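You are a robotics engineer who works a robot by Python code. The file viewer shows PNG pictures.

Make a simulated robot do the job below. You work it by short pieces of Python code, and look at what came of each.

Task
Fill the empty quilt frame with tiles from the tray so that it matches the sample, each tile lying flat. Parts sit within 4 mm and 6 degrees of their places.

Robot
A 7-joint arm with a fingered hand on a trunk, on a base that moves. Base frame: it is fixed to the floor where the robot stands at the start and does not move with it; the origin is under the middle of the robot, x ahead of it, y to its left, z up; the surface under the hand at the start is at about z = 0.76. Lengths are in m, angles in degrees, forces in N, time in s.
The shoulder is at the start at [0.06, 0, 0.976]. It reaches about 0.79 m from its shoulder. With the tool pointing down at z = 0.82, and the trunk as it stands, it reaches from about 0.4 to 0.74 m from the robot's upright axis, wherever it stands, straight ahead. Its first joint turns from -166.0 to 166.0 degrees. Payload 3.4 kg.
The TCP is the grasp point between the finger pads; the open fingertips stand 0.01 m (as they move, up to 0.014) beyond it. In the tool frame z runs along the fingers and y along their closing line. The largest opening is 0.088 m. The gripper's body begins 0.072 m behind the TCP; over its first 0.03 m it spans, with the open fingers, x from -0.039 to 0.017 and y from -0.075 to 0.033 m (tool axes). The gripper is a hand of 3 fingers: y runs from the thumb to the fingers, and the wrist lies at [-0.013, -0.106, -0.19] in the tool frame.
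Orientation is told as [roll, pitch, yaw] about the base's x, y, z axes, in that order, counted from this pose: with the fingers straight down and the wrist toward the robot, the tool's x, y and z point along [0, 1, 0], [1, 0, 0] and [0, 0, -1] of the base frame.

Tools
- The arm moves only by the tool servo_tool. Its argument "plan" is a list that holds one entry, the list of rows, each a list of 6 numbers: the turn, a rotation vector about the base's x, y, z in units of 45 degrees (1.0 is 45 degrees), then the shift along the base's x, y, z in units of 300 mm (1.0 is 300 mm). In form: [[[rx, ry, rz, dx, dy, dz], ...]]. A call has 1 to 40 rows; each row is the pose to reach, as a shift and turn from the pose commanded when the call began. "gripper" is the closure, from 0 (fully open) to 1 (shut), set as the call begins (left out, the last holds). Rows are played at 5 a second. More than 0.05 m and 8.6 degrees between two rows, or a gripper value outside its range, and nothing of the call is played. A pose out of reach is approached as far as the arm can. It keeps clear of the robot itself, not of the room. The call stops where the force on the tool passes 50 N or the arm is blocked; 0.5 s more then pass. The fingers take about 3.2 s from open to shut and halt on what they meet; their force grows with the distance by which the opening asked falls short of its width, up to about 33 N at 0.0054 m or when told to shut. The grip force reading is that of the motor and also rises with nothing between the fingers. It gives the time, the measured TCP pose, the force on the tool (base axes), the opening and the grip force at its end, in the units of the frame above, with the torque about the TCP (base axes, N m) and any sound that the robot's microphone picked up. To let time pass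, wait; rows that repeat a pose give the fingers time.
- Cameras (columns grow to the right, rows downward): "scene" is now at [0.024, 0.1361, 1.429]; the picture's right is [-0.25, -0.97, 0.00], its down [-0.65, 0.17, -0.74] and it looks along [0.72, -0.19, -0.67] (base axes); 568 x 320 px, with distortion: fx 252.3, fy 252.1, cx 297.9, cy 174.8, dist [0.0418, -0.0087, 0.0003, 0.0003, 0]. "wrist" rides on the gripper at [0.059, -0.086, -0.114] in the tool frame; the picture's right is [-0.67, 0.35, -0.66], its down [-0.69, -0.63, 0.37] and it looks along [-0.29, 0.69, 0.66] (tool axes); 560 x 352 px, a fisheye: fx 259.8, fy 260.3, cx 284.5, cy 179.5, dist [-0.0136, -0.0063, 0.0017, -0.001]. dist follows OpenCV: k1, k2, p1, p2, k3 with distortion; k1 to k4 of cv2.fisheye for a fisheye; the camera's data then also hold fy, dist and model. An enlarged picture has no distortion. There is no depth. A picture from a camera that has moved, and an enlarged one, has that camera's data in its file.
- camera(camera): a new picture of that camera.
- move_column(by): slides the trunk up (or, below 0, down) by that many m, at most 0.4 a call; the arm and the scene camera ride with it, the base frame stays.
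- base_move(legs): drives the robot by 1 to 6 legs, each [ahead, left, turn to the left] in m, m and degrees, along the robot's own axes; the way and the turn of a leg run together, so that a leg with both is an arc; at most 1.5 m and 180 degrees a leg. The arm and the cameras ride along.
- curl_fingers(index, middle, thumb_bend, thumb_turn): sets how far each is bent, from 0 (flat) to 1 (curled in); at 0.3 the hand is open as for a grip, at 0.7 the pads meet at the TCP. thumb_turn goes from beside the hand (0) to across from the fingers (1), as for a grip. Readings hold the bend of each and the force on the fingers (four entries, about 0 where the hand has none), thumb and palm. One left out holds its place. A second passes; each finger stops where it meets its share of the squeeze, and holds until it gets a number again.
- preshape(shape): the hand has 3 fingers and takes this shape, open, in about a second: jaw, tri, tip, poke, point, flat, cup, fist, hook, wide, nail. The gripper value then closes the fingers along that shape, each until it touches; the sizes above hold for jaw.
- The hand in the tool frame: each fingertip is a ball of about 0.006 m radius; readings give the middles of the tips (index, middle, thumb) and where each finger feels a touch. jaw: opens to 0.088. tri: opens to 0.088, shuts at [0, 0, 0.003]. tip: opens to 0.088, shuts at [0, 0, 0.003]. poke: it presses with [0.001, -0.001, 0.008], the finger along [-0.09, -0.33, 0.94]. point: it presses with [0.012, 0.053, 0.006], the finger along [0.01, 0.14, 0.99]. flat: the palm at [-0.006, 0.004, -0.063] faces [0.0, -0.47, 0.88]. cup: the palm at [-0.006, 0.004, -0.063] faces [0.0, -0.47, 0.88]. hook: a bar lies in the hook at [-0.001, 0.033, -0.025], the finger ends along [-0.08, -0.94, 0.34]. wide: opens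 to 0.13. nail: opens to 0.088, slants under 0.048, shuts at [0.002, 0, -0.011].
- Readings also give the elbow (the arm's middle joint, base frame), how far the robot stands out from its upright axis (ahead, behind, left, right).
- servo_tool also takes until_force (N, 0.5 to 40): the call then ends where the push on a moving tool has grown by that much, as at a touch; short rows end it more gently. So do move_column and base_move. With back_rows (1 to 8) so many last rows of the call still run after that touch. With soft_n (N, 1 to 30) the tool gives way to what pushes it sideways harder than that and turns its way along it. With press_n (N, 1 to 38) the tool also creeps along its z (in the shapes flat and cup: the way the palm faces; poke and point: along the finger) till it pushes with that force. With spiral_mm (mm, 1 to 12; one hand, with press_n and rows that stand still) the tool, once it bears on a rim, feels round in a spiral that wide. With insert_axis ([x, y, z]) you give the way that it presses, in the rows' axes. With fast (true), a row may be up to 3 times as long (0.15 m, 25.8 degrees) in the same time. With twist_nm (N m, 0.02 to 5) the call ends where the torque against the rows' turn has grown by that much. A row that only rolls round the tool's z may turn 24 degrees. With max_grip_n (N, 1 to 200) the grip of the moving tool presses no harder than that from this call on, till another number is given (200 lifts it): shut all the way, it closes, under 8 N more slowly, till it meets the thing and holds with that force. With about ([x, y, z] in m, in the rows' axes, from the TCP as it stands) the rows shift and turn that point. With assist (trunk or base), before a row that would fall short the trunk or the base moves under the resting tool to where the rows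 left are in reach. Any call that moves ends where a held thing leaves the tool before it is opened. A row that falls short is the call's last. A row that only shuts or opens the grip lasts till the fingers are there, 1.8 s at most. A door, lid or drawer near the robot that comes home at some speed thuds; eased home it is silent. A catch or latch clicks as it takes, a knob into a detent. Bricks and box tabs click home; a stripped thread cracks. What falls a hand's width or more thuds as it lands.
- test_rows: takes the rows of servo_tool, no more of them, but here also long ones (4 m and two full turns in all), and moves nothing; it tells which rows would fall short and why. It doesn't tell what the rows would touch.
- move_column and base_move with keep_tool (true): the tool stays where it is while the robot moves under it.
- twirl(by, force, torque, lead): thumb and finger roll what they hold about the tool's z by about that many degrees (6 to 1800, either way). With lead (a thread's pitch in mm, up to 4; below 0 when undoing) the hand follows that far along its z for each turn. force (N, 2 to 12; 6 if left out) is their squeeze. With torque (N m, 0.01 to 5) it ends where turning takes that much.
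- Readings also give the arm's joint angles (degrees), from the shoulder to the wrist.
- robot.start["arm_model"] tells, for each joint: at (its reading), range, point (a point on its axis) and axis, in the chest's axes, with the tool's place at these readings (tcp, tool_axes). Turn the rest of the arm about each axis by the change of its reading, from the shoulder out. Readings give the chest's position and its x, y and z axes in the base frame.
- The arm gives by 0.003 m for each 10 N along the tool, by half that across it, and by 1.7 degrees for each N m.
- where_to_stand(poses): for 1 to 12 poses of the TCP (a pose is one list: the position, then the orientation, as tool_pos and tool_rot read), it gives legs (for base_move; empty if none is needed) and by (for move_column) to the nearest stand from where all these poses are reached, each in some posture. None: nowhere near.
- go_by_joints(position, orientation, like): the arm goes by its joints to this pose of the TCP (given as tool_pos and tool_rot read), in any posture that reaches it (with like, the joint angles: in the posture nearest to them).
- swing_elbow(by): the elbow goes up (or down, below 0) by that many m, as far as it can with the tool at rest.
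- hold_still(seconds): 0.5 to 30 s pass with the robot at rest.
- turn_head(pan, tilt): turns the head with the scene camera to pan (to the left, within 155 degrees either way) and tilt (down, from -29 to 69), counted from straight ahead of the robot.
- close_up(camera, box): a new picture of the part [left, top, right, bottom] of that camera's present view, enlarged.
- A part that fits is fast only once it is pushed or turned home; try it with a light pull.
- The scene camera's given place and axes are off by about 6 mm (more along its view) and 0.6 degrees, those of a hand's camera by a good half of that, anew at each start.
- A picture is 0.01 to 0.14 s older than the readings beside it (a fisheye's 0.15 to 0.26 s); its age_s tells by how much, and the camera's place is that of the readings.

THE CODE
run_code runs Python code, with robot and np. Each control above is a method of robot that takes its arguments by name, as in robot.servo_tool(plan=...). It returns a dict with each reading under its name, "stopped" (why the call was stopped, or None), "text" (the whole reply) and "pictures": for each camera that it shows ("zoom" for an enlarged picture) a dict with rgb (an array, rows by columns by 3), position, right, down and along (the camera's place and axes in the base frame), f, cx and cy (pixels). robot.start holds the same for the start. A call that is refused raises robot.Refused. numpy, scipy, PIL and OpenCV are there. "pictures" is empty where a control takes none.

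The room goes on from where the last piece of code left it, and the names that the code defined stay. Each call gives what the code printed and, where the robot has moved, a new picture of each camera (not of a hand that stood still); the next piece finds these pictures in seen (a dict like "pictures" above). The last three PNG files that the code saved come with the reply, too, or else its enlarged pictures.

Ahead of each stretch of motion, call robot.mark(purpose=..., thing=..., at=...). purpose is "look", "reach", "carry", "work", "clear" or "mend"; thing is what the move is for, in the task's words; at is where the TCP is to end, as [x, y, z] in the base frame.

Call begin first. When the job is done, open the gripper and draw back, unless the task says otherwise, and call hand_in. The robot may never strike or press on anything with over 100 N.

Request:
begin()

```text
The code runs in /workdir/runs/start0.
time: 0.0
tool_pos: [0.3304, -0.2306, 1.0087]
tool_rot: [0.0, 0.0, 0.2]
ft_force: [0.2, -0.1, 0.7]
ft_torque: [-0.01, -0.01, 0.02]
gripper_width: 0.0877
grasp_force: 0.1
shape: jaw
bend: [0.3, 0.3, 0.3, 0.97]
finger forces: [0.1, 0.0, 0.1, 0.1, 0.0, 0.0]
fingertips: [[0.0048, 0.0486, 0.0026], [-0.0086, 0.0502, 0.0034], [0.0001, -0.0504, 0.0017]]
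joint angles: [47.7, -11.1, -7.2, 114.7, 33.8, 58.1, -68.6]
elbow: [0.0425, 0.0098, 1.236]
trunk travel left (down, up): [-0.449, 0.141]
robot x, y, heading: [-0.0009, -0.0006, 0.1]
stands out: [0.394, 0.245, 0.24, 0.291]
chest position: [-0.0013, -0.0003, 0.9746]
chest axes: [[1.0, 0.0, 0.0007], [0.0, 1.0, -0.0003], [-0.0007, 0.0003, 1.0]]
head pan, tilt: [-14.7, 42.2]
at 0 s; pictures: scene, wrist
```

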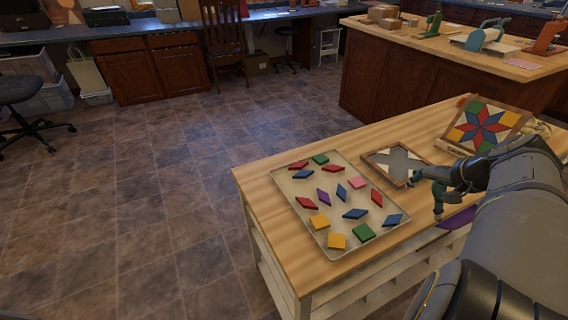

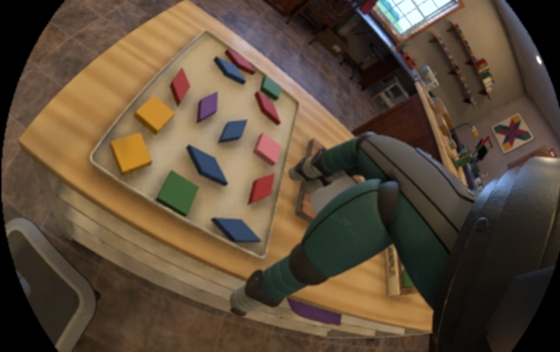

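```python
from PIL import Image
import cv2
print(robot.start.keys())
for k,v in robot.start['pictures'].items():
    print(k,{a:b for a,b in v.items() if a!='rgb'})
print(robot.start['arm_model'])
a=robot.close_up(camera='scene',box=[260,140,420,270])
b=robot.close_up(camera='scene',box=[350,130,445,195])
c=robot.close_up(camera='scene',box=[425,80,545,170])
for r in (a,b,c):
    z=r['pictures']['zoom']; print(z['rgb'].shape,{a:b for a,b in z.items() if a!='rgb'})
```

```text
dict_keys(['stopped', 'text', 'time', 'tool_pos', 'tool_rot', 'ft_force', 'ft_torque', 'gripper_width', 'grasp_force', 'shape', 'bend', 'finger forces', 'fingertips', 'joint angles', 'elbow', 'trunk travel left (down, up)', 'robot x, y, heading', 'stands out', 'chest position', 'chest axes', 'head pan, tilt', 'pictures', 'arm_model'])
scene {'position': array([0.024 , 0.1361, 1.429 ]), 'right': array([-2.534e-01, -9.674e-01,  1.000e-04]), 'down': array([-0.6489,  0.1699, -0.7416]), 'along': array([ 0.7174, -0.1879, -0.6708]), 'f': 252.3, 'cx': 297.9, 'cy': 174.8, 'fy': 252.1, 'dist': array([ 0.0418, -0.0087,  0.0003,  0.0003,  0.    ]), 'model': 'radial', 'age_s': 0.044}
wrist {'position': array([ 0.2451, -0.1713,  1.1216]), 'right': array([ 0.3489, -0.6695,  0.6557]), 'down': array([-0.6286, -0.6862, -0.3661]), 'along': array([ 0.6951, -0.2845, -0.6603]), 'f': 259.8, 'cx': 284.5, 'cy': 179.5, 'fy': 260.3, 'dist': array([-0.0136, -0.0063,  0.0017, -0.001 ]), 'model': 'fisheye', 'age_s': 0.175}
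{'at': [47.66, -11.07, -7.23, 114.66, 33.78, 58.07, -68.6], 'range': [[-164.0, 164.0], [-84.0, 118.0], [-147.0, 147.0], [2.0, 147.0], [-164.0, 164.0], [-115.0, 115.0], [-172.0, 172.0]], 'point': [[0.0606, -0.0002, -0.1532], [0.0607, -0.0003, 0.0003], [0.0506, 0.0108, 0.077], [0.0465, 0.0091, 0.2624], [0.1067, -0.0765, 0.2721], [0.2261, -0.2434, 0.2221], [0.2681, -0.2434, 0.1661]], 'axis': [[-0.0007, 0.0003, -1.0], [0.7391, 0.6736, -0.0003], [-0.1287, 0.1417, 0.9815], [0.8165, 0.5769, 0.0238], [0.5653, -0.7902, -0.2369], [0.7442, 0.3646, 0.5597], [0.601, 0.0002, -0.7992]], 'slides': [False, False, False, False, False, False, False], 'tcp': [0.3318, -0.2307, 0.0322], 'tool_axes': [[0.0002, 1.0, 0.0003], [1.0, -0.0002, -0.001], [-0.001, 0.0003, -1.0]]}
(319, 568, 3) {'position': array([0.024 , 0.1361, 1.429 ]), 'right': array([-2.534e-01, -9.674e-01,  1.000e-04]), 'down': array([-0.6489,  0.1699, -0.7416]), 'along': array([ 0.7174, -0.1879, -0.6708]), 'f': 621.9, 'cx': 181.5, 'cy': 85.7, 'age_s': 0.044}
(319, 568, 3) {'position': array([0.024 , 0.1361, 1.429 ]), 'right': array([-2.534e-01, -9.674e-01,  1.000e-04]), 'down': array([-0.6489,  0.1699, -0.7416]), 'along': array([ 0.7174, -0.1879, -0.6708]), 'f': 1240.5, 'cx': -200.7, 'cy': 219.8, 'age_s': 0.044}
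(319, 568, 3) {'position': array([0.024 , 0.1361, 1.429 ]), 'right': array([-2.534e-01, -9.674e-01,  1.000e-04]), 'down': array([-0.6489,  0.1699, -0.7416]), 'along': array([ 0.7174, -0.1879, -0.6708]), 'f': 906.8, 'cx': -371.7, 'cy': 336.1, 'age_s': 0.044}
at 0 s; pictures: 002_zoom.png, 003_zoom.png, 004_zoom.png
```

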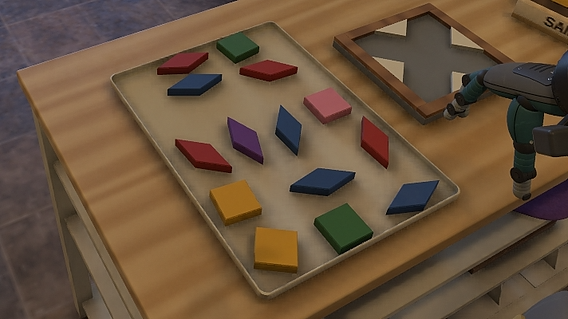

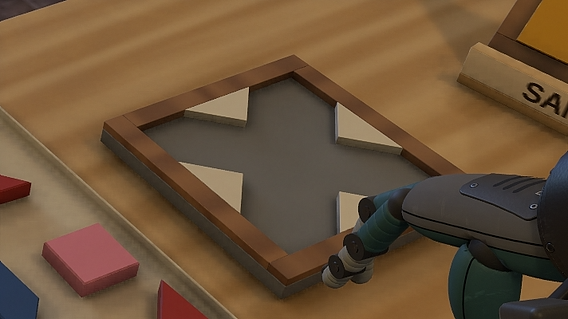

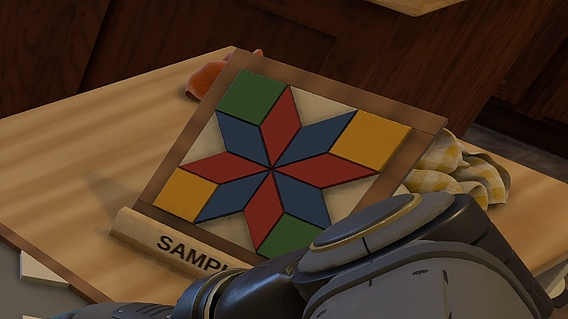

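```python
import numpy as np
from scipy.spatial.transform import Rotation as Rot
def camR(p): return np.array([p['right'],p['down'],p['along']],float)
def proj(p,X):
    X=np.atleast_2d(np.array(X,float)); c=(X-p['position'])@camR(p).T
    fy=p.get('fy',p['f']); m=p.get('model',None)
    if m=='fisheye':
        r=np.hypot(c[:,0],c[:,1]); th=np.arctan2(r,c[:,2]); k=p['dist']
        td=th*(1+k[0]*th**2+k[1]*th**4+k[2]*th**6+k[3]*th**8)
        x=c[:,0]/np.maximum(r,1e-9)*td; y=c[:,1]/np.maximum(r,1e-9)*td
    else:
        x=c[:,0]/c[:,2]; y=c[:,1]/c[:,2]
        if m=='radial':
            k1,k2,p1,p2,k3=p['dist']; r2=x*x+y*y; d=1+k1*r2+k2*r2*r2+k3*r2**3
            x,y=x*d+2*p1*x*y+p2*(r2+2*x*x), y*d+p1*(r2+2*y*y)+2*p2*x*y
    return np.stack([p['f']*x+p['cx'],fy*y+p['cy']],1)
def ray(p,uv):
    uv=np.atleast_2d(np.array(uv,float)); fy=p.get('fy',p['f']); m=p.get('model',None)
    x=(uv[:,0]-p['cx'])/p['f']; y=(uv[:,1]-p['cy'])/fy
    if m=='fisheye':
        td=np.hypot(x,y); th=td.copy(); k=p['dist']
        for i in range(20): th=td/(1+k[0]*th**2+k[1]*th**4+k[2]*th**6+k[3]*th**8)
        d=np.stack([x/np.maximum(td,1e-9)*np.sin(th),y/np.maximum(td,1e-9)*np.sin(th),np.cos(th)],1)
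    else:
        if m=='radial':
            K=np.array([[p['f'],0,p['cx']],[0,fy,p['cy']],[0,0,1]])
            q=cv2.undistortPoints(uv.reshape(-1,1,2),K,np.array(p['dist'])).reshape(-1,2); x,y=q[:,0],q[:,1]
        d=np.stack([x,y,np.ones_like(x)],1)
    d=d@camR(p); return d/np.linalg.norm(d,axis=1,keepdims=True)
def onz(p,uv,z):
    d=ray(p,uv); t=(z-p['position'][2])/d[:,2]; return p['position']+d*t[:,None]
def ortho(p,xr,yr,z,res=0.0005):
    # picture up = +x, right = -y
    xs=np.arange(xr[1],xr[0],-res); ys=np.arange(yr[1],yr[0],-res)
    Y,X=np.meshgrid(ys,xs); P=np.stack([X.ravel(),Y.ravel(),np.full(X.size,z)],1)
    uv=proj(p,P).astype(np.float32).reshape(X.shape+(2,))
    return cv2.remap(np.ascontiguousarray(p['rgb']),uv[...,0],uv[...,1],cv2.INTER_CUBIC)
def save(a,name,s=1):
    a=np.ascontiguousarray(a)
    if s!=1: a=cv2.resize(a,None,fx=s,fy=s,interpolation=cv2.INTER_CUBIC)
    Image.fromarray(a.astype(np.uint8)).save(name)
def zoom(cam,box): return robot.close_up(camera=cam,box=[int(round(v)) for v in box])['pictures']['zoom']
S0=robot.start['pictures']['scene']; W0=robot.start['pictures']['wrist']
Za,Zb,Zc=[r['pictures']['zoom'] for r in (a,b,c)]
print(onz(S0,[[231,169],[298,294],[470,93]],0.76))
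print(onz(Zb,[[104,122],[293,55],[285,280]],0.775))
save(ortho(S0,(0.2,0.95),(-0.95,0.25),0.76,0.001),'o1.png')
save(ortho(Za,(0.3,0.8),(-0.5,0.15),0.772,0.0006),'o2.png')
save(ortho(W0,(0.3,0.8),(-0.5,0.15),0.772,0.0006),'o3.png')
```

```text
[[ 0.84190495  0.20162578  0.76      ]
 [ 0.29553228  0.06474029  0.76      ]
 [ 1.18484186 -1.23081428  0.76      ]]
[[ 0.77840961 -0.3326995   0.775     ]
 [ 0.82716624 -0.54446354  0.775     ]
 [ 0.56690528 -0.38064717  0.775     ]]
at 0 s; pictures: o1.png, o2.png, o3.png
```

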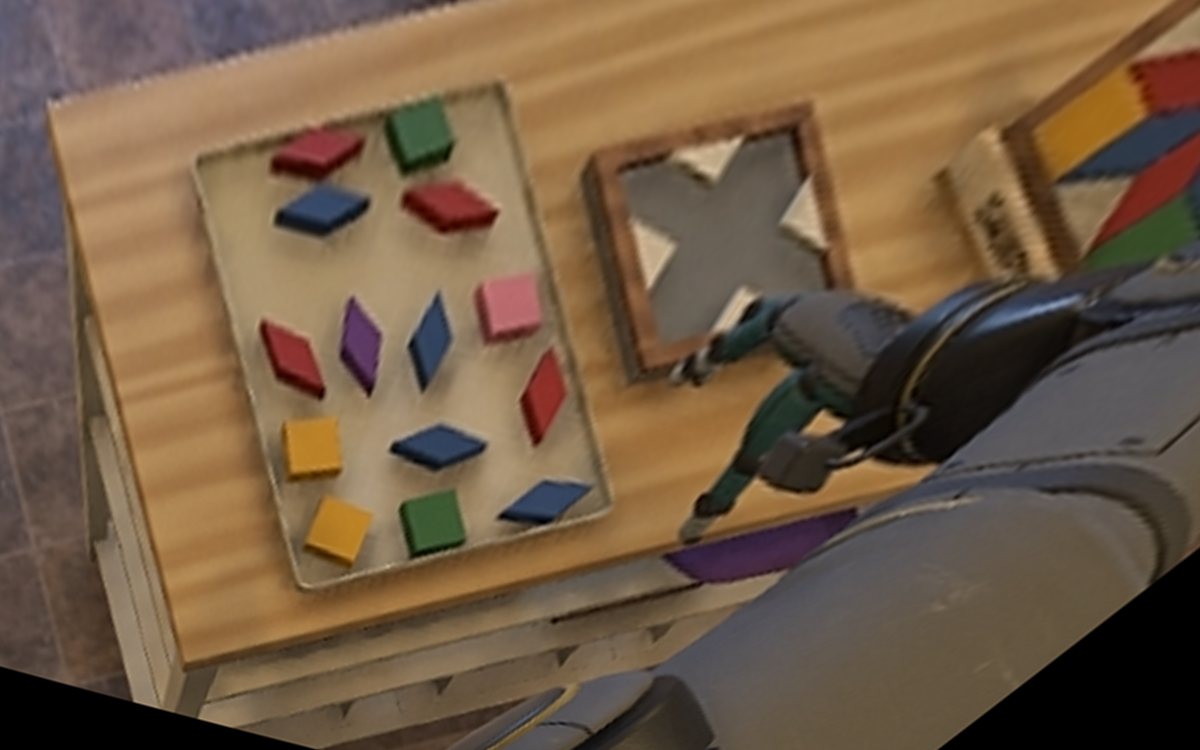

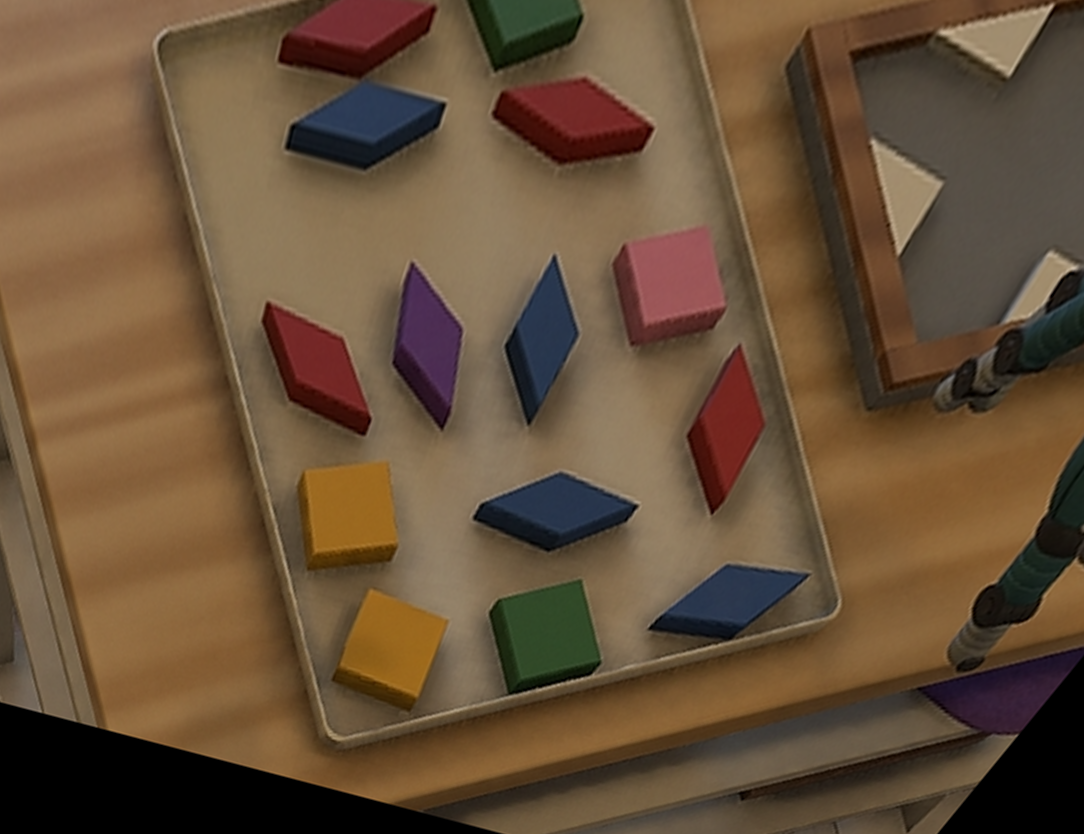

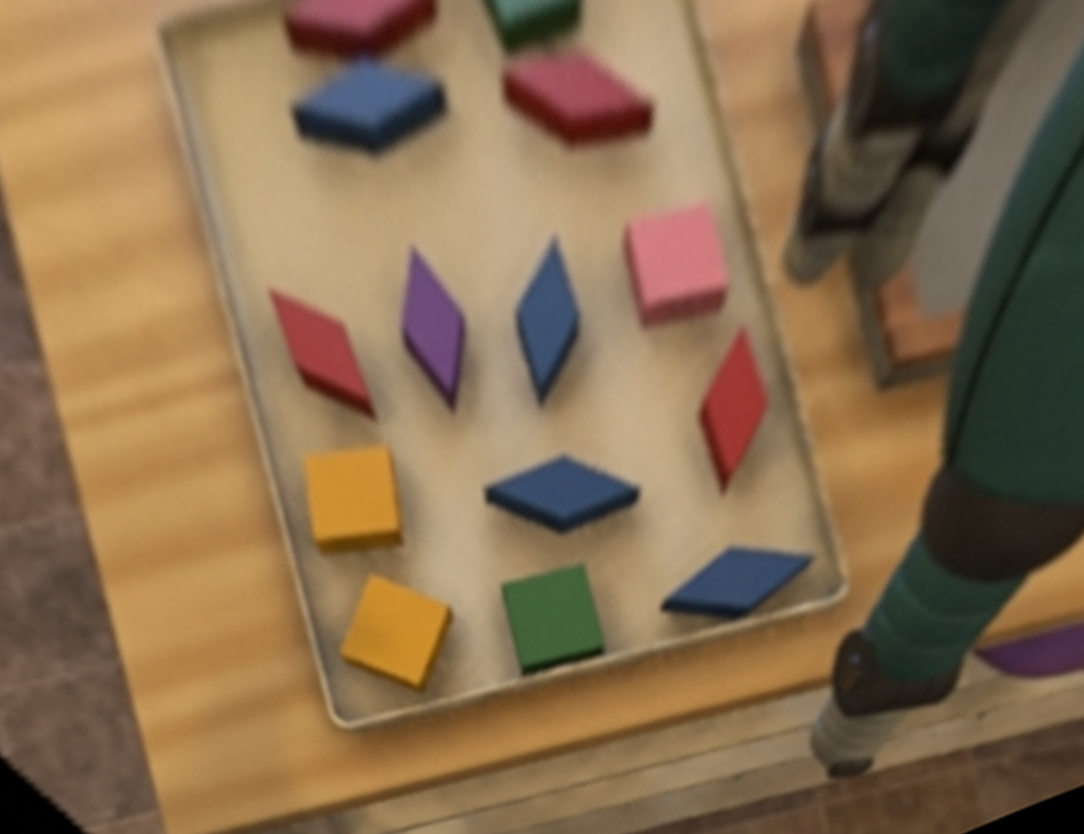

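```python
Z1=zoom('scene',[295,205,390,258]); Z2=zoom('scene',[352,137,447,190]); Z3=zoom('wrist',[100,90,240,220])
save(Z1['rgb'],'z1.png',2.5); save(Z2['rgb'],'z2.png',2.5); save(Z3['rgb'],'z3.png',2.5)
for z in (Z1,Z2,Z3): print(z['rgb'].shape,{a:b for a,b in z.items() if a!='rgb'})
```

```text
(319, 568, 3) {'position': array([0.024 , 0.1361, 1.429 ]), 'right': array([-2.534e-01, -9.674e-01,  1.000e-04]), 'down': array([-0.6489,  0.1699, -0.7416]), 'along': array([ 0.7174, -0.1879, -0.6708]), 'f': 1516.5, 'cx': 17.6, 'cy': -179.9, 'age_s': 0.044}
(319, 568, 3) {'position': array([0.024 , 0.1361, 1.429 ]), 'right': array([-2.534e-01, -9.674e-01,  1.000e-04]), 'down': array([-0.6489,  0.1699, -0.7416]), 'along': array([ 0.7174, -0.1879, -0.6708]), 'f': 1522.7, 'cx': -322.7, 'cy': 227.6, 'age_s': 0.044}
(560, 560, 3) {'position': array([ 0.2451, -0.1713,  1.1216]), 'right': array([ 0.3489, -0.6695,  0.6557]), 'down': array([-0.6286, -0.6862, -0.3661]), 'along': array([ 0.6951, -0.2845, -0.6603]), 'f': 747.7, 'cx': 689.7, 'cy': 374.8, 'age_s': 0.175}
at 0 s; pictures: z1.png, z2.png, z3.png
```

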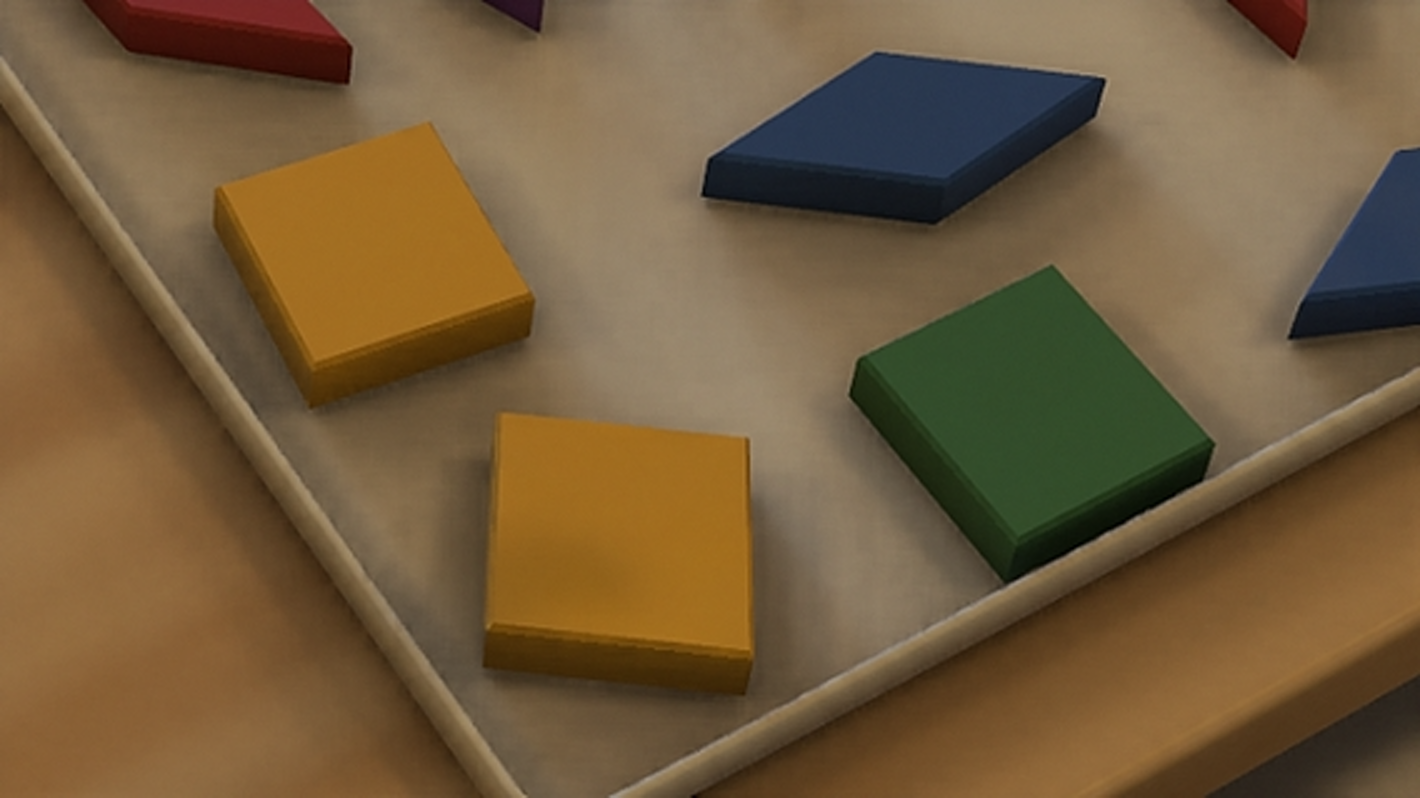

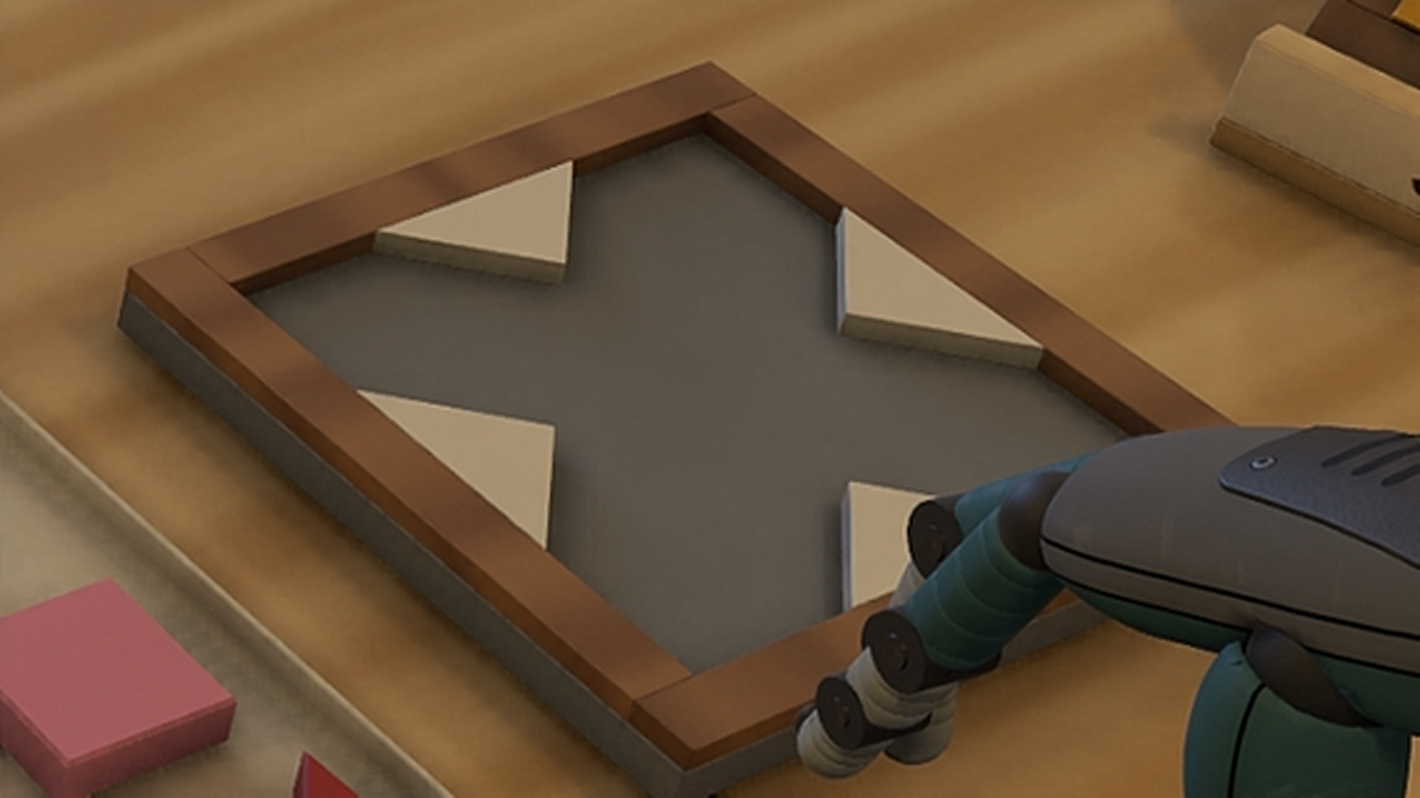

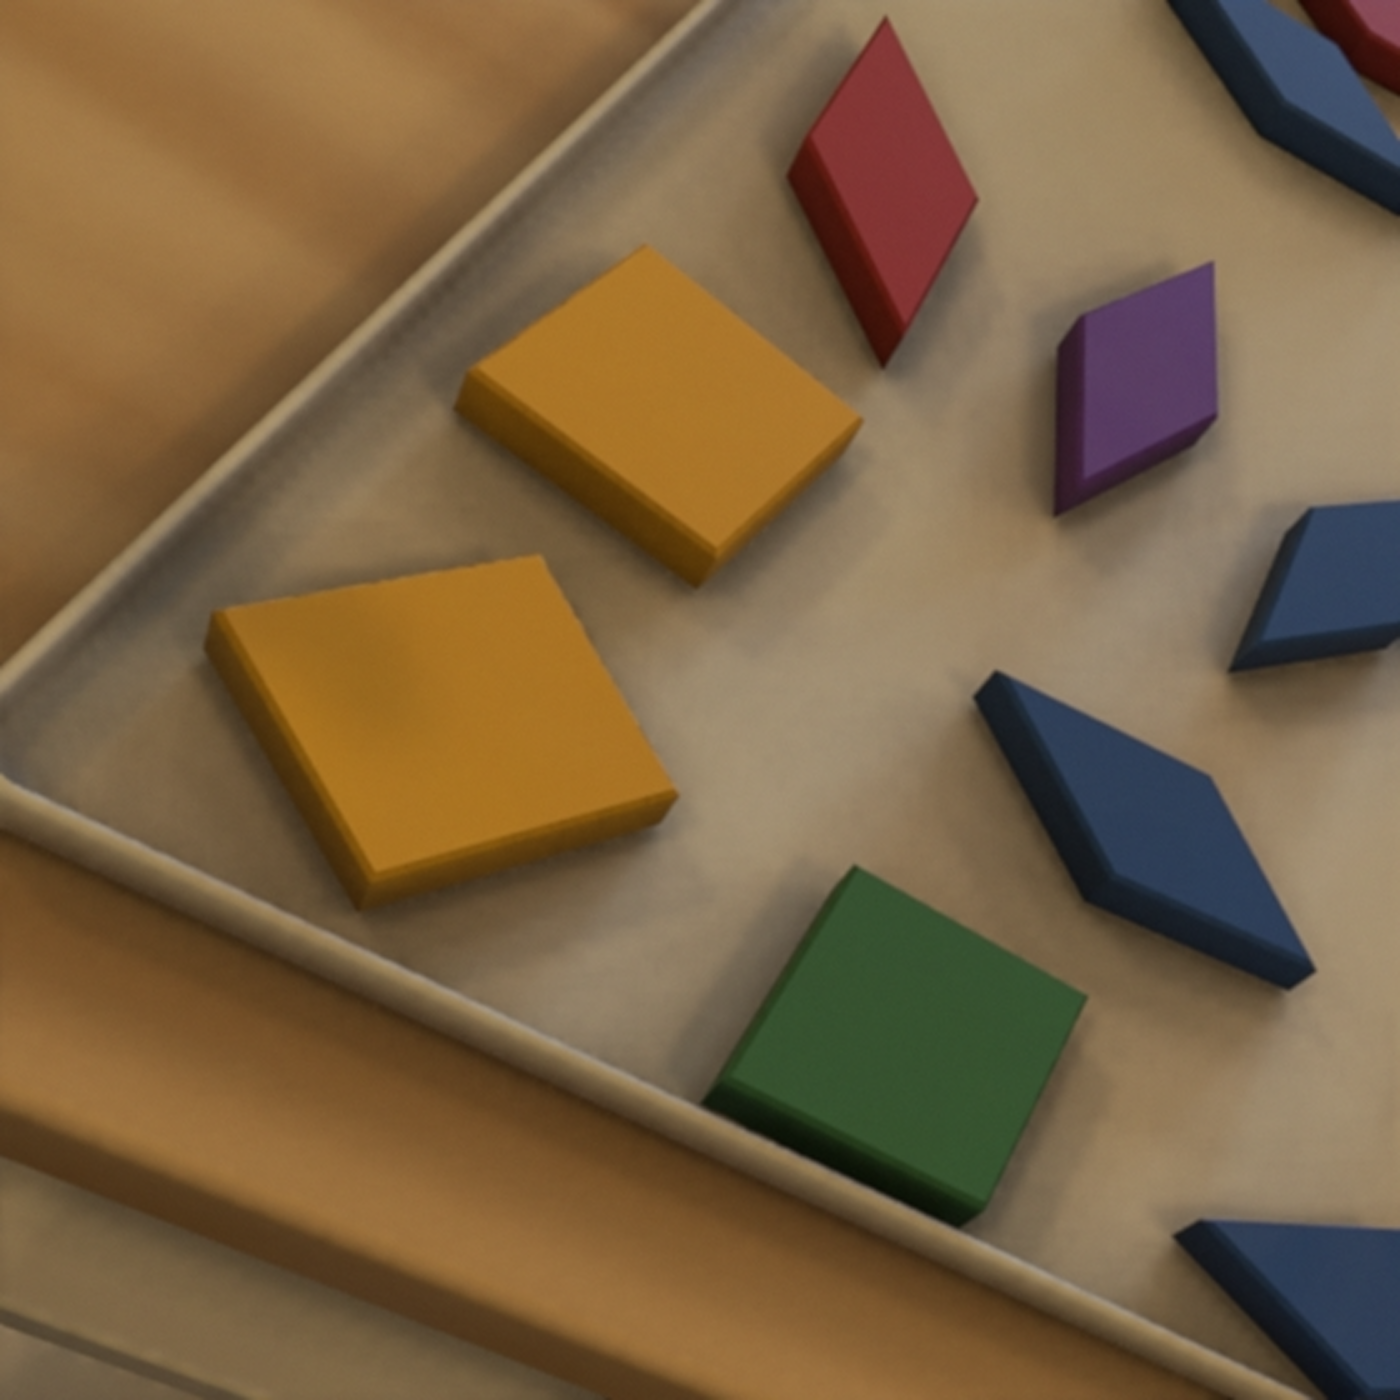

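```python
def P25(uv,s=2.5): return (np.array(uv,float)+0.5)/s-0.5
def tri(obs):
    A=np.zeros((3,3)); B=np.zeros(3)
    for p,uv in obs:
        d=ray(p,uv)[0]; M=np.eye(3)-np.outer(d,d); A+=M; B+=M@p['position']
    X=np.linalg.solve(A,B)
    return X,[np.linalg.norm(np.cross(X-p['position'],ray(p,uv)[0])) for p,uv in obs]
for u1,u3 in [((499,412),(214,609)),((749,437),(542,555)),((752,655),(678,796)),((487,627),(372,880)),((431,122),(646,245)),((1053,265),(856,866)),((1106,78),(1316,970))]:
    print(tri([(Z1,P25(u1)),(Z3,P25(u3))]))
def height(p,top,bot,zt):
    X=onz(p,top,zt)[0]; hs=np.arange(0,0.04,0.0001)
    e=[np.linalg.norm(proj(p,X-[0,0,h])[0]-bot) for h in hs]; return hs[np.argmin(e)],min(e)
print('tile',height(Z1,P25((752,653)),P25((746,694)),0.777),height(Z1,P25((709,157)),P25((702,196)),0.777),height(Z1,P25((352,46)),P25((349,84)),0.777))
print('rim',height(Z2,P25((708,113)),P25((704,132)),0.78),'tri',height(Z2,P25((566,264)),P25((561,283)),0.78),'outer',height(Z2,P25((130,269)),P25((118,324)),0.78))
q=onz(Z1,P25([(499,412),(749,437),(752,653),(487,626)]),0.777); print(np.linalg.norm(q-np.roll(q,1,0),axis=1))
q=onz(Z1,P25([(709,157),(876,52),(1106,78),(948,182)]),0.777); print(np.linalg.norm(q-np.roll(q,1,0),axis=1),np.linalg.norm(q[0]-q[2]),np.linalg.norm(q[1]-q[3]))
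q=onz(Z2,P25([(230,285),(708,113),(691,677)]),0.78); print(q,np.linalg.norm(q[1:]-q[0],axis=1))
q=onz(Z2,P25([(566,264),(846,314),(849,482),(555,427)]),0.78); print(q,q.mean(0),np.linalg.norm(q[0]-q[2]),np.linalg.norm(q[1]-q[3]))
q=onz(Z2,P25([(379,230),(566,264),(573,160)]),0.78); print(np.linalg.norm(q-np.roll(q,1,0),axis=1))
Z4=zoom('wrist',[200,120,380,340]); save(Z4['rgb'],'z4.png',2)
Z5=zoom('scene',[395,160,490,225]); save(Z5['rgb'],'z5.png',2)
```

```text
(array([ 0.40583451, -0.060961  ,  0.80926457]), [np.float64(0.01447190917648526), np.float64(0.014471909176485514)])
(array([ 0.39999675, -0.09473448,  0.84071291]), [np.float64(0.012356399176783111), np.float64(0.012356399176783071)])
(array([ 0.42833911, -0.11774026,  0.73554713]), [np.float64(0.024653572522912122), np.float64(0.024653572522912327)])
(array([ 0.4384283 , -0.08019801,  0.68113282]), [np.float64(0.011820553877454601), np.float64(0.011820553877454714)])
(array([ 0.47126904, -0.06030004,  0.84009433]), [np.float64(0.00026161901483972975), np.float64(0.00026161901483965066)])
(array([ 0.39937998, -0.15662307,  0.85528579]), [np.float64(0.001469935467234616), np.float64(0.0014699354672346842)])
(array([ 0.50189756, -0.23518242,  0.77188905]), [np.float64(0.004518393550493343), np.float64(0.004518393550493023)])
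tile (np.float64(0.014400000000000001), np.float64(1.4024668080874787)) (np.float64(0.0135), np.float64(0.1714210150246566)) (np.float64(0.0131), np.float64(0.17143232583484747))
rim (np.float64(0.006500000000000001), np.float64(0.8389359721731036)) tri (np.float64(0.0066), np.float64(0.32230206991012456)) outer (np.float64(0.0195), np.float64(0.1688931967300789))
[0.05022714 0.0507623  0.05003919 0.05125156]
[0.05132436 0.05084329 0.05045689 0.04967217] 0.09379624193266363 0.0378595404084348
[[ 0.75914952 -0.35319178  0.78      ]
 [ 0.79871823 -0.52545486  0.78      ]
 [ 0.58649969 -0.39268863  0.78      ]] [0.17674913 0.17711004]
[[ 0.74413249 -0.44813674  0.78      ]
 [ 0.70445509 -0.51101828  0.78      ]
 [ 0.64175388 -0.47192997  0.78      ]
 [ 0.68125901 -0.40911714  0.78      ]] [ 0.69290011 -0.46005053  0.78      ] 0.105107078956457 0.10450789790049643
[0.07191443 0.05101434 0.0513672 ]
at 0 s; pictures: z4.png, z5.png
```

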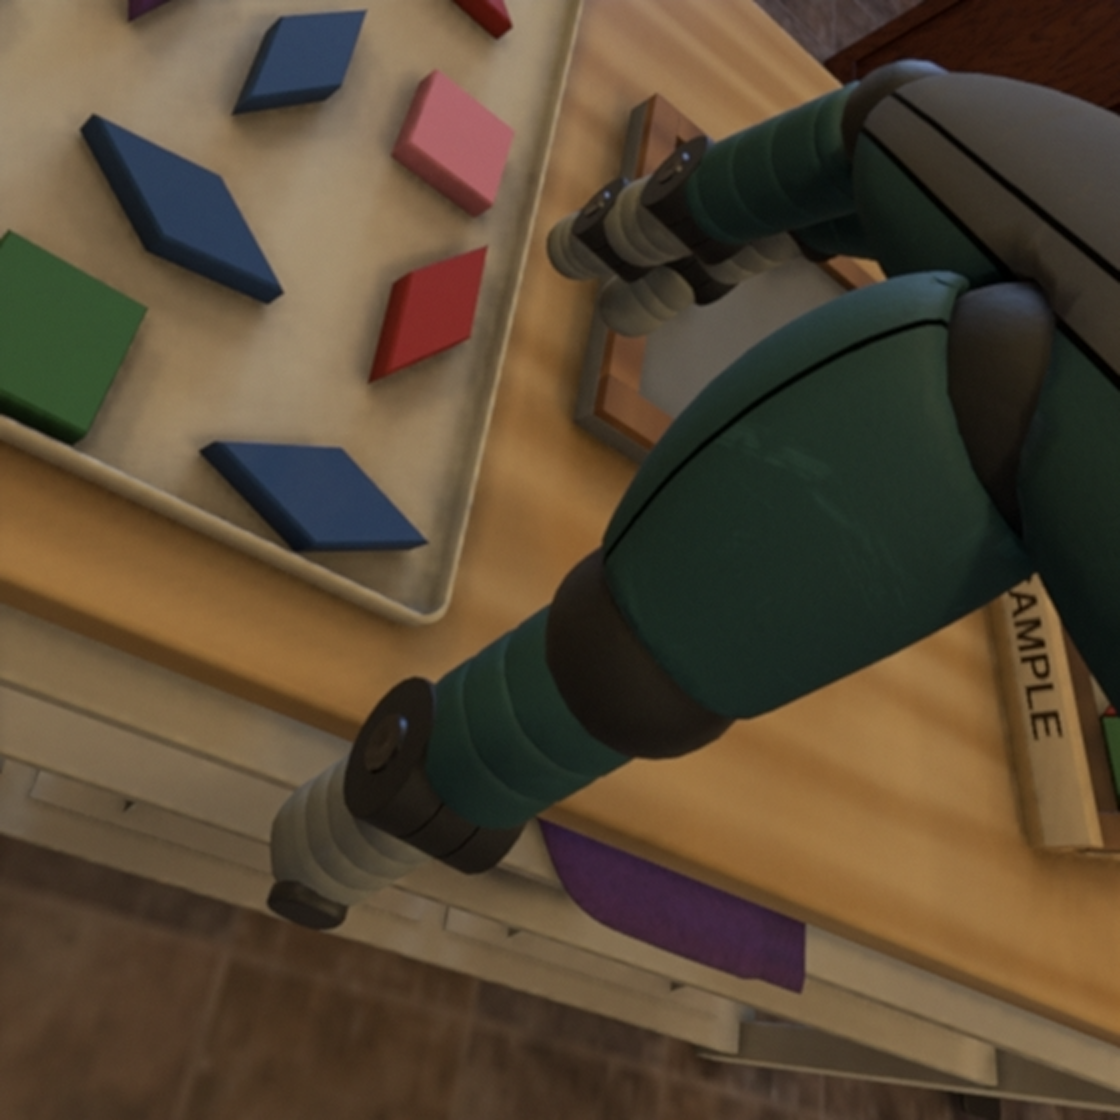

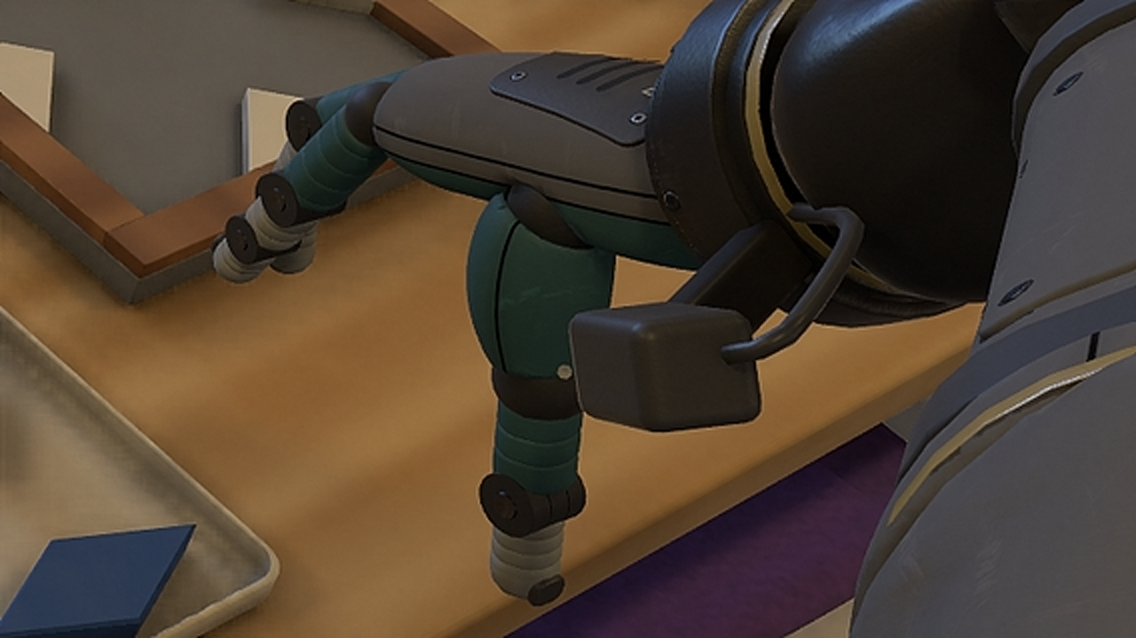

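```python
from scipy.optimize import least_squares
from scipy.ndimage import map_coordinates, gaussian_filter
DIM=dict(sq=0.0505,di=0.0502,h=0.0133)
def poly(kind,dim=None):
    dim=dim or DIM
    if kind=='sq':
        s=dim['sq']/2; return np.array([[s,s],[-s,s],[-s,-s],[s,-s]])
    L=dim['di']*np.cos(np.pi/8); W=dim['di']*np.sin(np.pi/8); return np.array([[L,0],[0,W],[-L,0],[0,-W]])
def Rz(a): return Rot.from_euler('z',a,degrees=True).as_matrix()
def tileR(q): return Rot.from_rotvec(np.radians([q[4],q[5],0])).as_matrix()@Rz(q[3])
def verts(kind,q,dim=None):
    # q = x,y,z(bottom),yaw,tiltx,tilty ; returns top(4), bottom(4)
    dim=dim or DIM; P=poly(kind,dim); V=np.vstack([np.c_[P,np.full(4,dim['h'])],np.c_[P,np.zeros(4)]])
    return V@tileR(q).T+np.array(q[:3])
def vis_edges(V,cam):
    n=len(V)//2; front=[]
    for i in range(n):
        j=(i+1)%n; nn=np.cross(V[j]-V[i],V[i]-V[i+n]); nn/=np.linalg.norm(nn); d=cam-(V[i]+V[j])/2
        front.append(nn@d/np.linalg.norm(d))
    E=[]
    for i in range(n):
        j=(i+1)%n
        if front[i]>0:
            E.append((i+n,j+n,'sil'))
            if front[i]>0.15: E.append((i,j,'in'))
        else: E.append((i,j,'sil'))
        if front[i]>0 and front[i-1]<=0: E.append((i,i+n,'sil'))
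        if front[i]<=0 and front[i-1]>0: E.append((i+n,i,'sil'))
    return E
def iscol(c,col):
    c=np.asarray(c,float); R,G,B=c[...,0],c[...,1],c[...,2]; s=R+G+B+6
    if col=='red': return ((R-G)/s>0.23)&((G-B)/s<0.075)
    if col=='blue': return ((B-R)/s>0.08)&((B-G)/s>0.04)&(G>=R-2)
    if col=='green': return ((G-R)/s>0.08)&((G-B)/s>0.085)
    if col=='yellow': return ((R-B)/s>0.33)&((G-B)/s>0.17)
    if col=='pink': return ((R-G)/s>0.15)&((G-B)/s<0.04)
    if col=='purple': return ((R-G)/s>0.06)&((B-G)/s>0.08)
def sample(img,uv):
    sh=uv.shape[:-1]; u=uv.reshape(-1,2)
    return np.stack([map_coordinates(img[...,k],[u[:,1],u[:,0]],order=1,mode='nearest') for k in range(3)],-1).reshape(sh+(3,))
def smooth(p):
    if 'sm' not in p: p['sm']=gaussian_filter(p['rgb'].astype(np.float32),(0.7,0.7,0))
    return p['sm']
def find_edge(p,A,B,R,test,step=5,minc=8,trim=0.08,occ=None):
    # edge A->B (3D), counter-clockwise round the shape as seen; returns pixel points. test(cin,cout)->bool array
    a,b=proj(p,[A,B]); L=np.linalg.norm(b-a)
    if L<8 or L>5000 or (A-p['position'])@p['along']<0.01 or (B-p['position'])@p['along']<0.01: return np.zeros((0,2))
    t=(b-a)/L; n=np.array([-t[1],t[0]])  # outward
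    m=max(2,int(L*(1-2*trim)/step)); s=np.linspace(max(trim,3/L),1-max(trim,3/L),m); C=a+s[:,None]*(b-a)
    H,W=p['rgb'].shape[:2]; ok=(C[:,0]>5)&(C[:,0]<W-6)&(C[:,1]>5)&(C[:,1]<H-6); C=C[ok]
    if occ is not None and len(C): C=C[~occ(C)]
    if len(C)==0: return np.zeros((0,2))
    d=np.arange(-R-3,R+3.01,0.5); uv=C[:,None,:]+d[None,:,None]*n
    im=smooth(p); pr=sum(sample(im,uv+k*t) for k in (-1.5,0,1.5))/3
    g=np.zeros(pr.shape[:2]); g[:,2:-2]=np.linalg.norm(pr[:,4:]-pr[:,:-4],axis=2)
    good=np.zeros(g.shape,bool); good[:,6:-6]=test(pr[:,:-12],pr[:,12:])
    pk=np.zeros(g.shape,bool); pk[:,1:-1]=(g[:,1:-1]>=g[:,2:])&(g[:,1:-1]>=g[:,:-2])
    sc=g*good*pk*np.exp(-0.5*(d/(R+1))**2); out=[]
    for i in range(len(C)):
        k=np.argmax(sc[i])
        if sc[i,k]<=0 or g[i,k]<minc: continue
        y0,y1,y2=g[i,k-1:k+2]; dk=0.5*(y0-y2)/(y0-2*y1+y2-1e-9)
        w=C[i]+(d[k]+0.5*dk)*n
        if 3<w[0]<W-4 and 3<w[1]<H-4: out.append(w)
    return np.array(out).reshape(-1,2)
def line_res(p,A,B,pts):
    a,b=proj(p,[A,B]); t=(b-a)/np.linalg.norm(b-a); return (pts-a)@np.array([-t[1],t[0]])
def tile_obs(p,kind,col,q,R,occ=None):
    V=verts(kind,q); O=[]
    for i,j,ty in vis_edges(V,p['position']):
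        if ty!='sil': continue
        pts=find_edge(p,V[i],V[j],R,lambda ci,co:iscol(ci,col)&~iscol(co,col),occ=occ)
        if len(pts): O.append((i,j,pts))
    return O
def fit_tile(pics,kind,col,q0,sig,Rs=(12,6,3,2),occ=None):
    q0=np.array(q0,float); q=q0.copy(); sig=np.array(sig,float); fr=sig>0
    for R in Rs:
        OO=[(p,tile_obs(p,kind,col,q,R,occ(p) if occ else None)) for p in pics]
        def res(x):
            qq=q0.copy(); qq[fr]+=x*sig[fr]; V=verts(kind,qq)
            return np.concatenate([line_res(p,V[i],V[j],pts) for p,O in OO for i,j,pts in O]+[x])
        s=least_squares(res,(q-q0)[fr]/sig[fr],loss='soft_l1',f_scale=0.7); q=q0.copy(); q[fr]+=s.x*sig[fr]
    r=s.fun[:-fr.sum()]
    return q,dict(n=len(r),rms=float(np.sqrt(np.mean(r**2))) if len(r) else 99,obs=OO)
def coarse_tile(p,kind,col,xy,z):
    m=iscol(smooth(p),col).astype(np.uint8); n,lab=cv2.connectedComponents(cv2.morphologyEx(m,cv2.MORPH_OPEN,np.ones((3,3))))
    u=proj(p,[xy[0],xy[1],z+DIM['h']])[0]; l=lab[int(u[1]),int(u[0])]; assert l>0
    M=lab==l; vv,uu=np.nonzero(M); c=onz(p,[uu.mean(),vv.mean()],z+DIM['h']/2)[0]; best=None
    for yaw in range(0,90 if kind=='sq' else 180,2):
        q=[c[0],c[1],z,yaw,0,0]; h=cv2.convexHull(proj(p,verts(kind,q)).astype(np.float32)); im=np.zeros(M.shape,np.uint8); cv2.fillConvexPoly(im,h.astype(np.int32),1)
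        s=(M&(im>0)).sum()/(M|(im>0)).sum()
        if best is None or s>best[0]: best=(s,q)
    return best[1]
def draw(p,segs,pts=None,s=2,col=(255,255,255)):
    im=cv2.resize(np.ascontiguousarray(p['rgb']),None,fx=s,fy=s,interpolation=cv2.INTER_CUBIC)
    for sg in segs:
        a,b=(proj(p,[sg[0],sg[1]])+0.5)*s-0.5
        if np.abs([a,b]).max()<2e4: cv2.line(im,tuple((a*16).astype(int).tolist()),tuple((b*16).astype(int).tolist()),sg[2] if len(sg)>2 else col,1,cv2.LINE_AA,4)
    if pts is not None:
        for w in pts: cv2.circle(im,tuple((((w+0.5)*s-0.5)*16).astype(int).tolist()),24,(0,255,255),-1,cv2.LINE_AA,4)
    return im
def tile_segs(kind,q,p,c=(255,255,255)):
    V=verts(kind,q); return [(V[i],V[j],c) for i,j,t in vis_edges(V,p['position'])]
def o1(u,v): return (0.95-v*0.001-0.008,0.25-u*0.001+0.004)
TILES={'R1':('di','red',o1(318,150)),'R2':('di','red',o1(450,204)),'R3':('di','red',o1(294,356)),'R4':('di','red',o1(545,393)),
'B1':('di','blue',o1(323,207)),'B2':('di','blue',o1(432,338)),'B3':('di','blue',o1(440,444)),'B4':('di','blue',o1(546,499)),
'G1':('sq','green',o1(421,132)),'G2':('sq','green',o1(434,520)),'Y1':('sq','yellow',o1(313,445)),'Y2':('sq','yellow',o1(339,528)),
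'P':('sq','pink',o1(511,304)),'V':('di','purple',o1(362,342))}
Q0={}; SZ0={}; ims=[]
for k,(kind,col,xy) in TILES.items():
    u=proj(S0,[xy[0],xy[1],0.77])[0]; z=zoom('scene',[u[0]-47,u[1]-26,u[0]+47,u[1]+26]); SZ0[k]=z
    q=coarse_tile(z,kind,col,xy,0.763); q,inf=fit_tile([z],kind,col,q,[.01,.01,0,10,0,0]); Q0[k]=q
    print(k,np.round(q[:4],4),inf['n'],round(inf['rms'],2))
    ims.append(draw(z,tile_segs(kind,q,z),s=1)[50:270,150:420])
ims.append(ims[0]*0)
save(np.vstack([np.hstack(ims[i*5:i*5+5]) for i in range(3)]),'t.png')
```

```text
R1 [ 7.819000e-01 -6.550000e-02  7.630000e-01  1.008247e+02] 41 0.81
R2 [ 0.7296 -0.1953  0.763  76.2314] 30 0.49
R3 [ 5.88900e-01 -3.23000e-02  7.63000e-01  5.40123e+01] 18 1.26
R4 [  0.5438  -0.2866   0.763  175.072 ] 46 0.61
B1 [ 7.2610e-01 -6.9400e-02  7.6300e-01  9.7785e+01] 50 0.73
B2 [  0.5968  -0.1756   0.763  174.1519] 46 0.42
B3 [ 0.4937 -0.1836  0.763  89.085 ] 59 0.64
B4 [  0.4397  -0.2882   0.763  105.4239] 56 0.49
G1 [ 0.7989 -0.1651  0.763  20.8281] 42 0.72
G2 [ 0.4184 -0.1777  0.763  13.6226] 64 0.83
Y1 [ 0.4914 -0.0586  0.763   6.6404] 59 0.74
Y2 [ 0.4105 -0.0839  0.763  67.9065] 65 0.77
P [ 0.6294 -0.2524  0.763  12.1249] 49 0.72
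V [ 0.5934 -0.107   0.763  14.4353] 51 0.57
at 0 s; pictures: t.png
```

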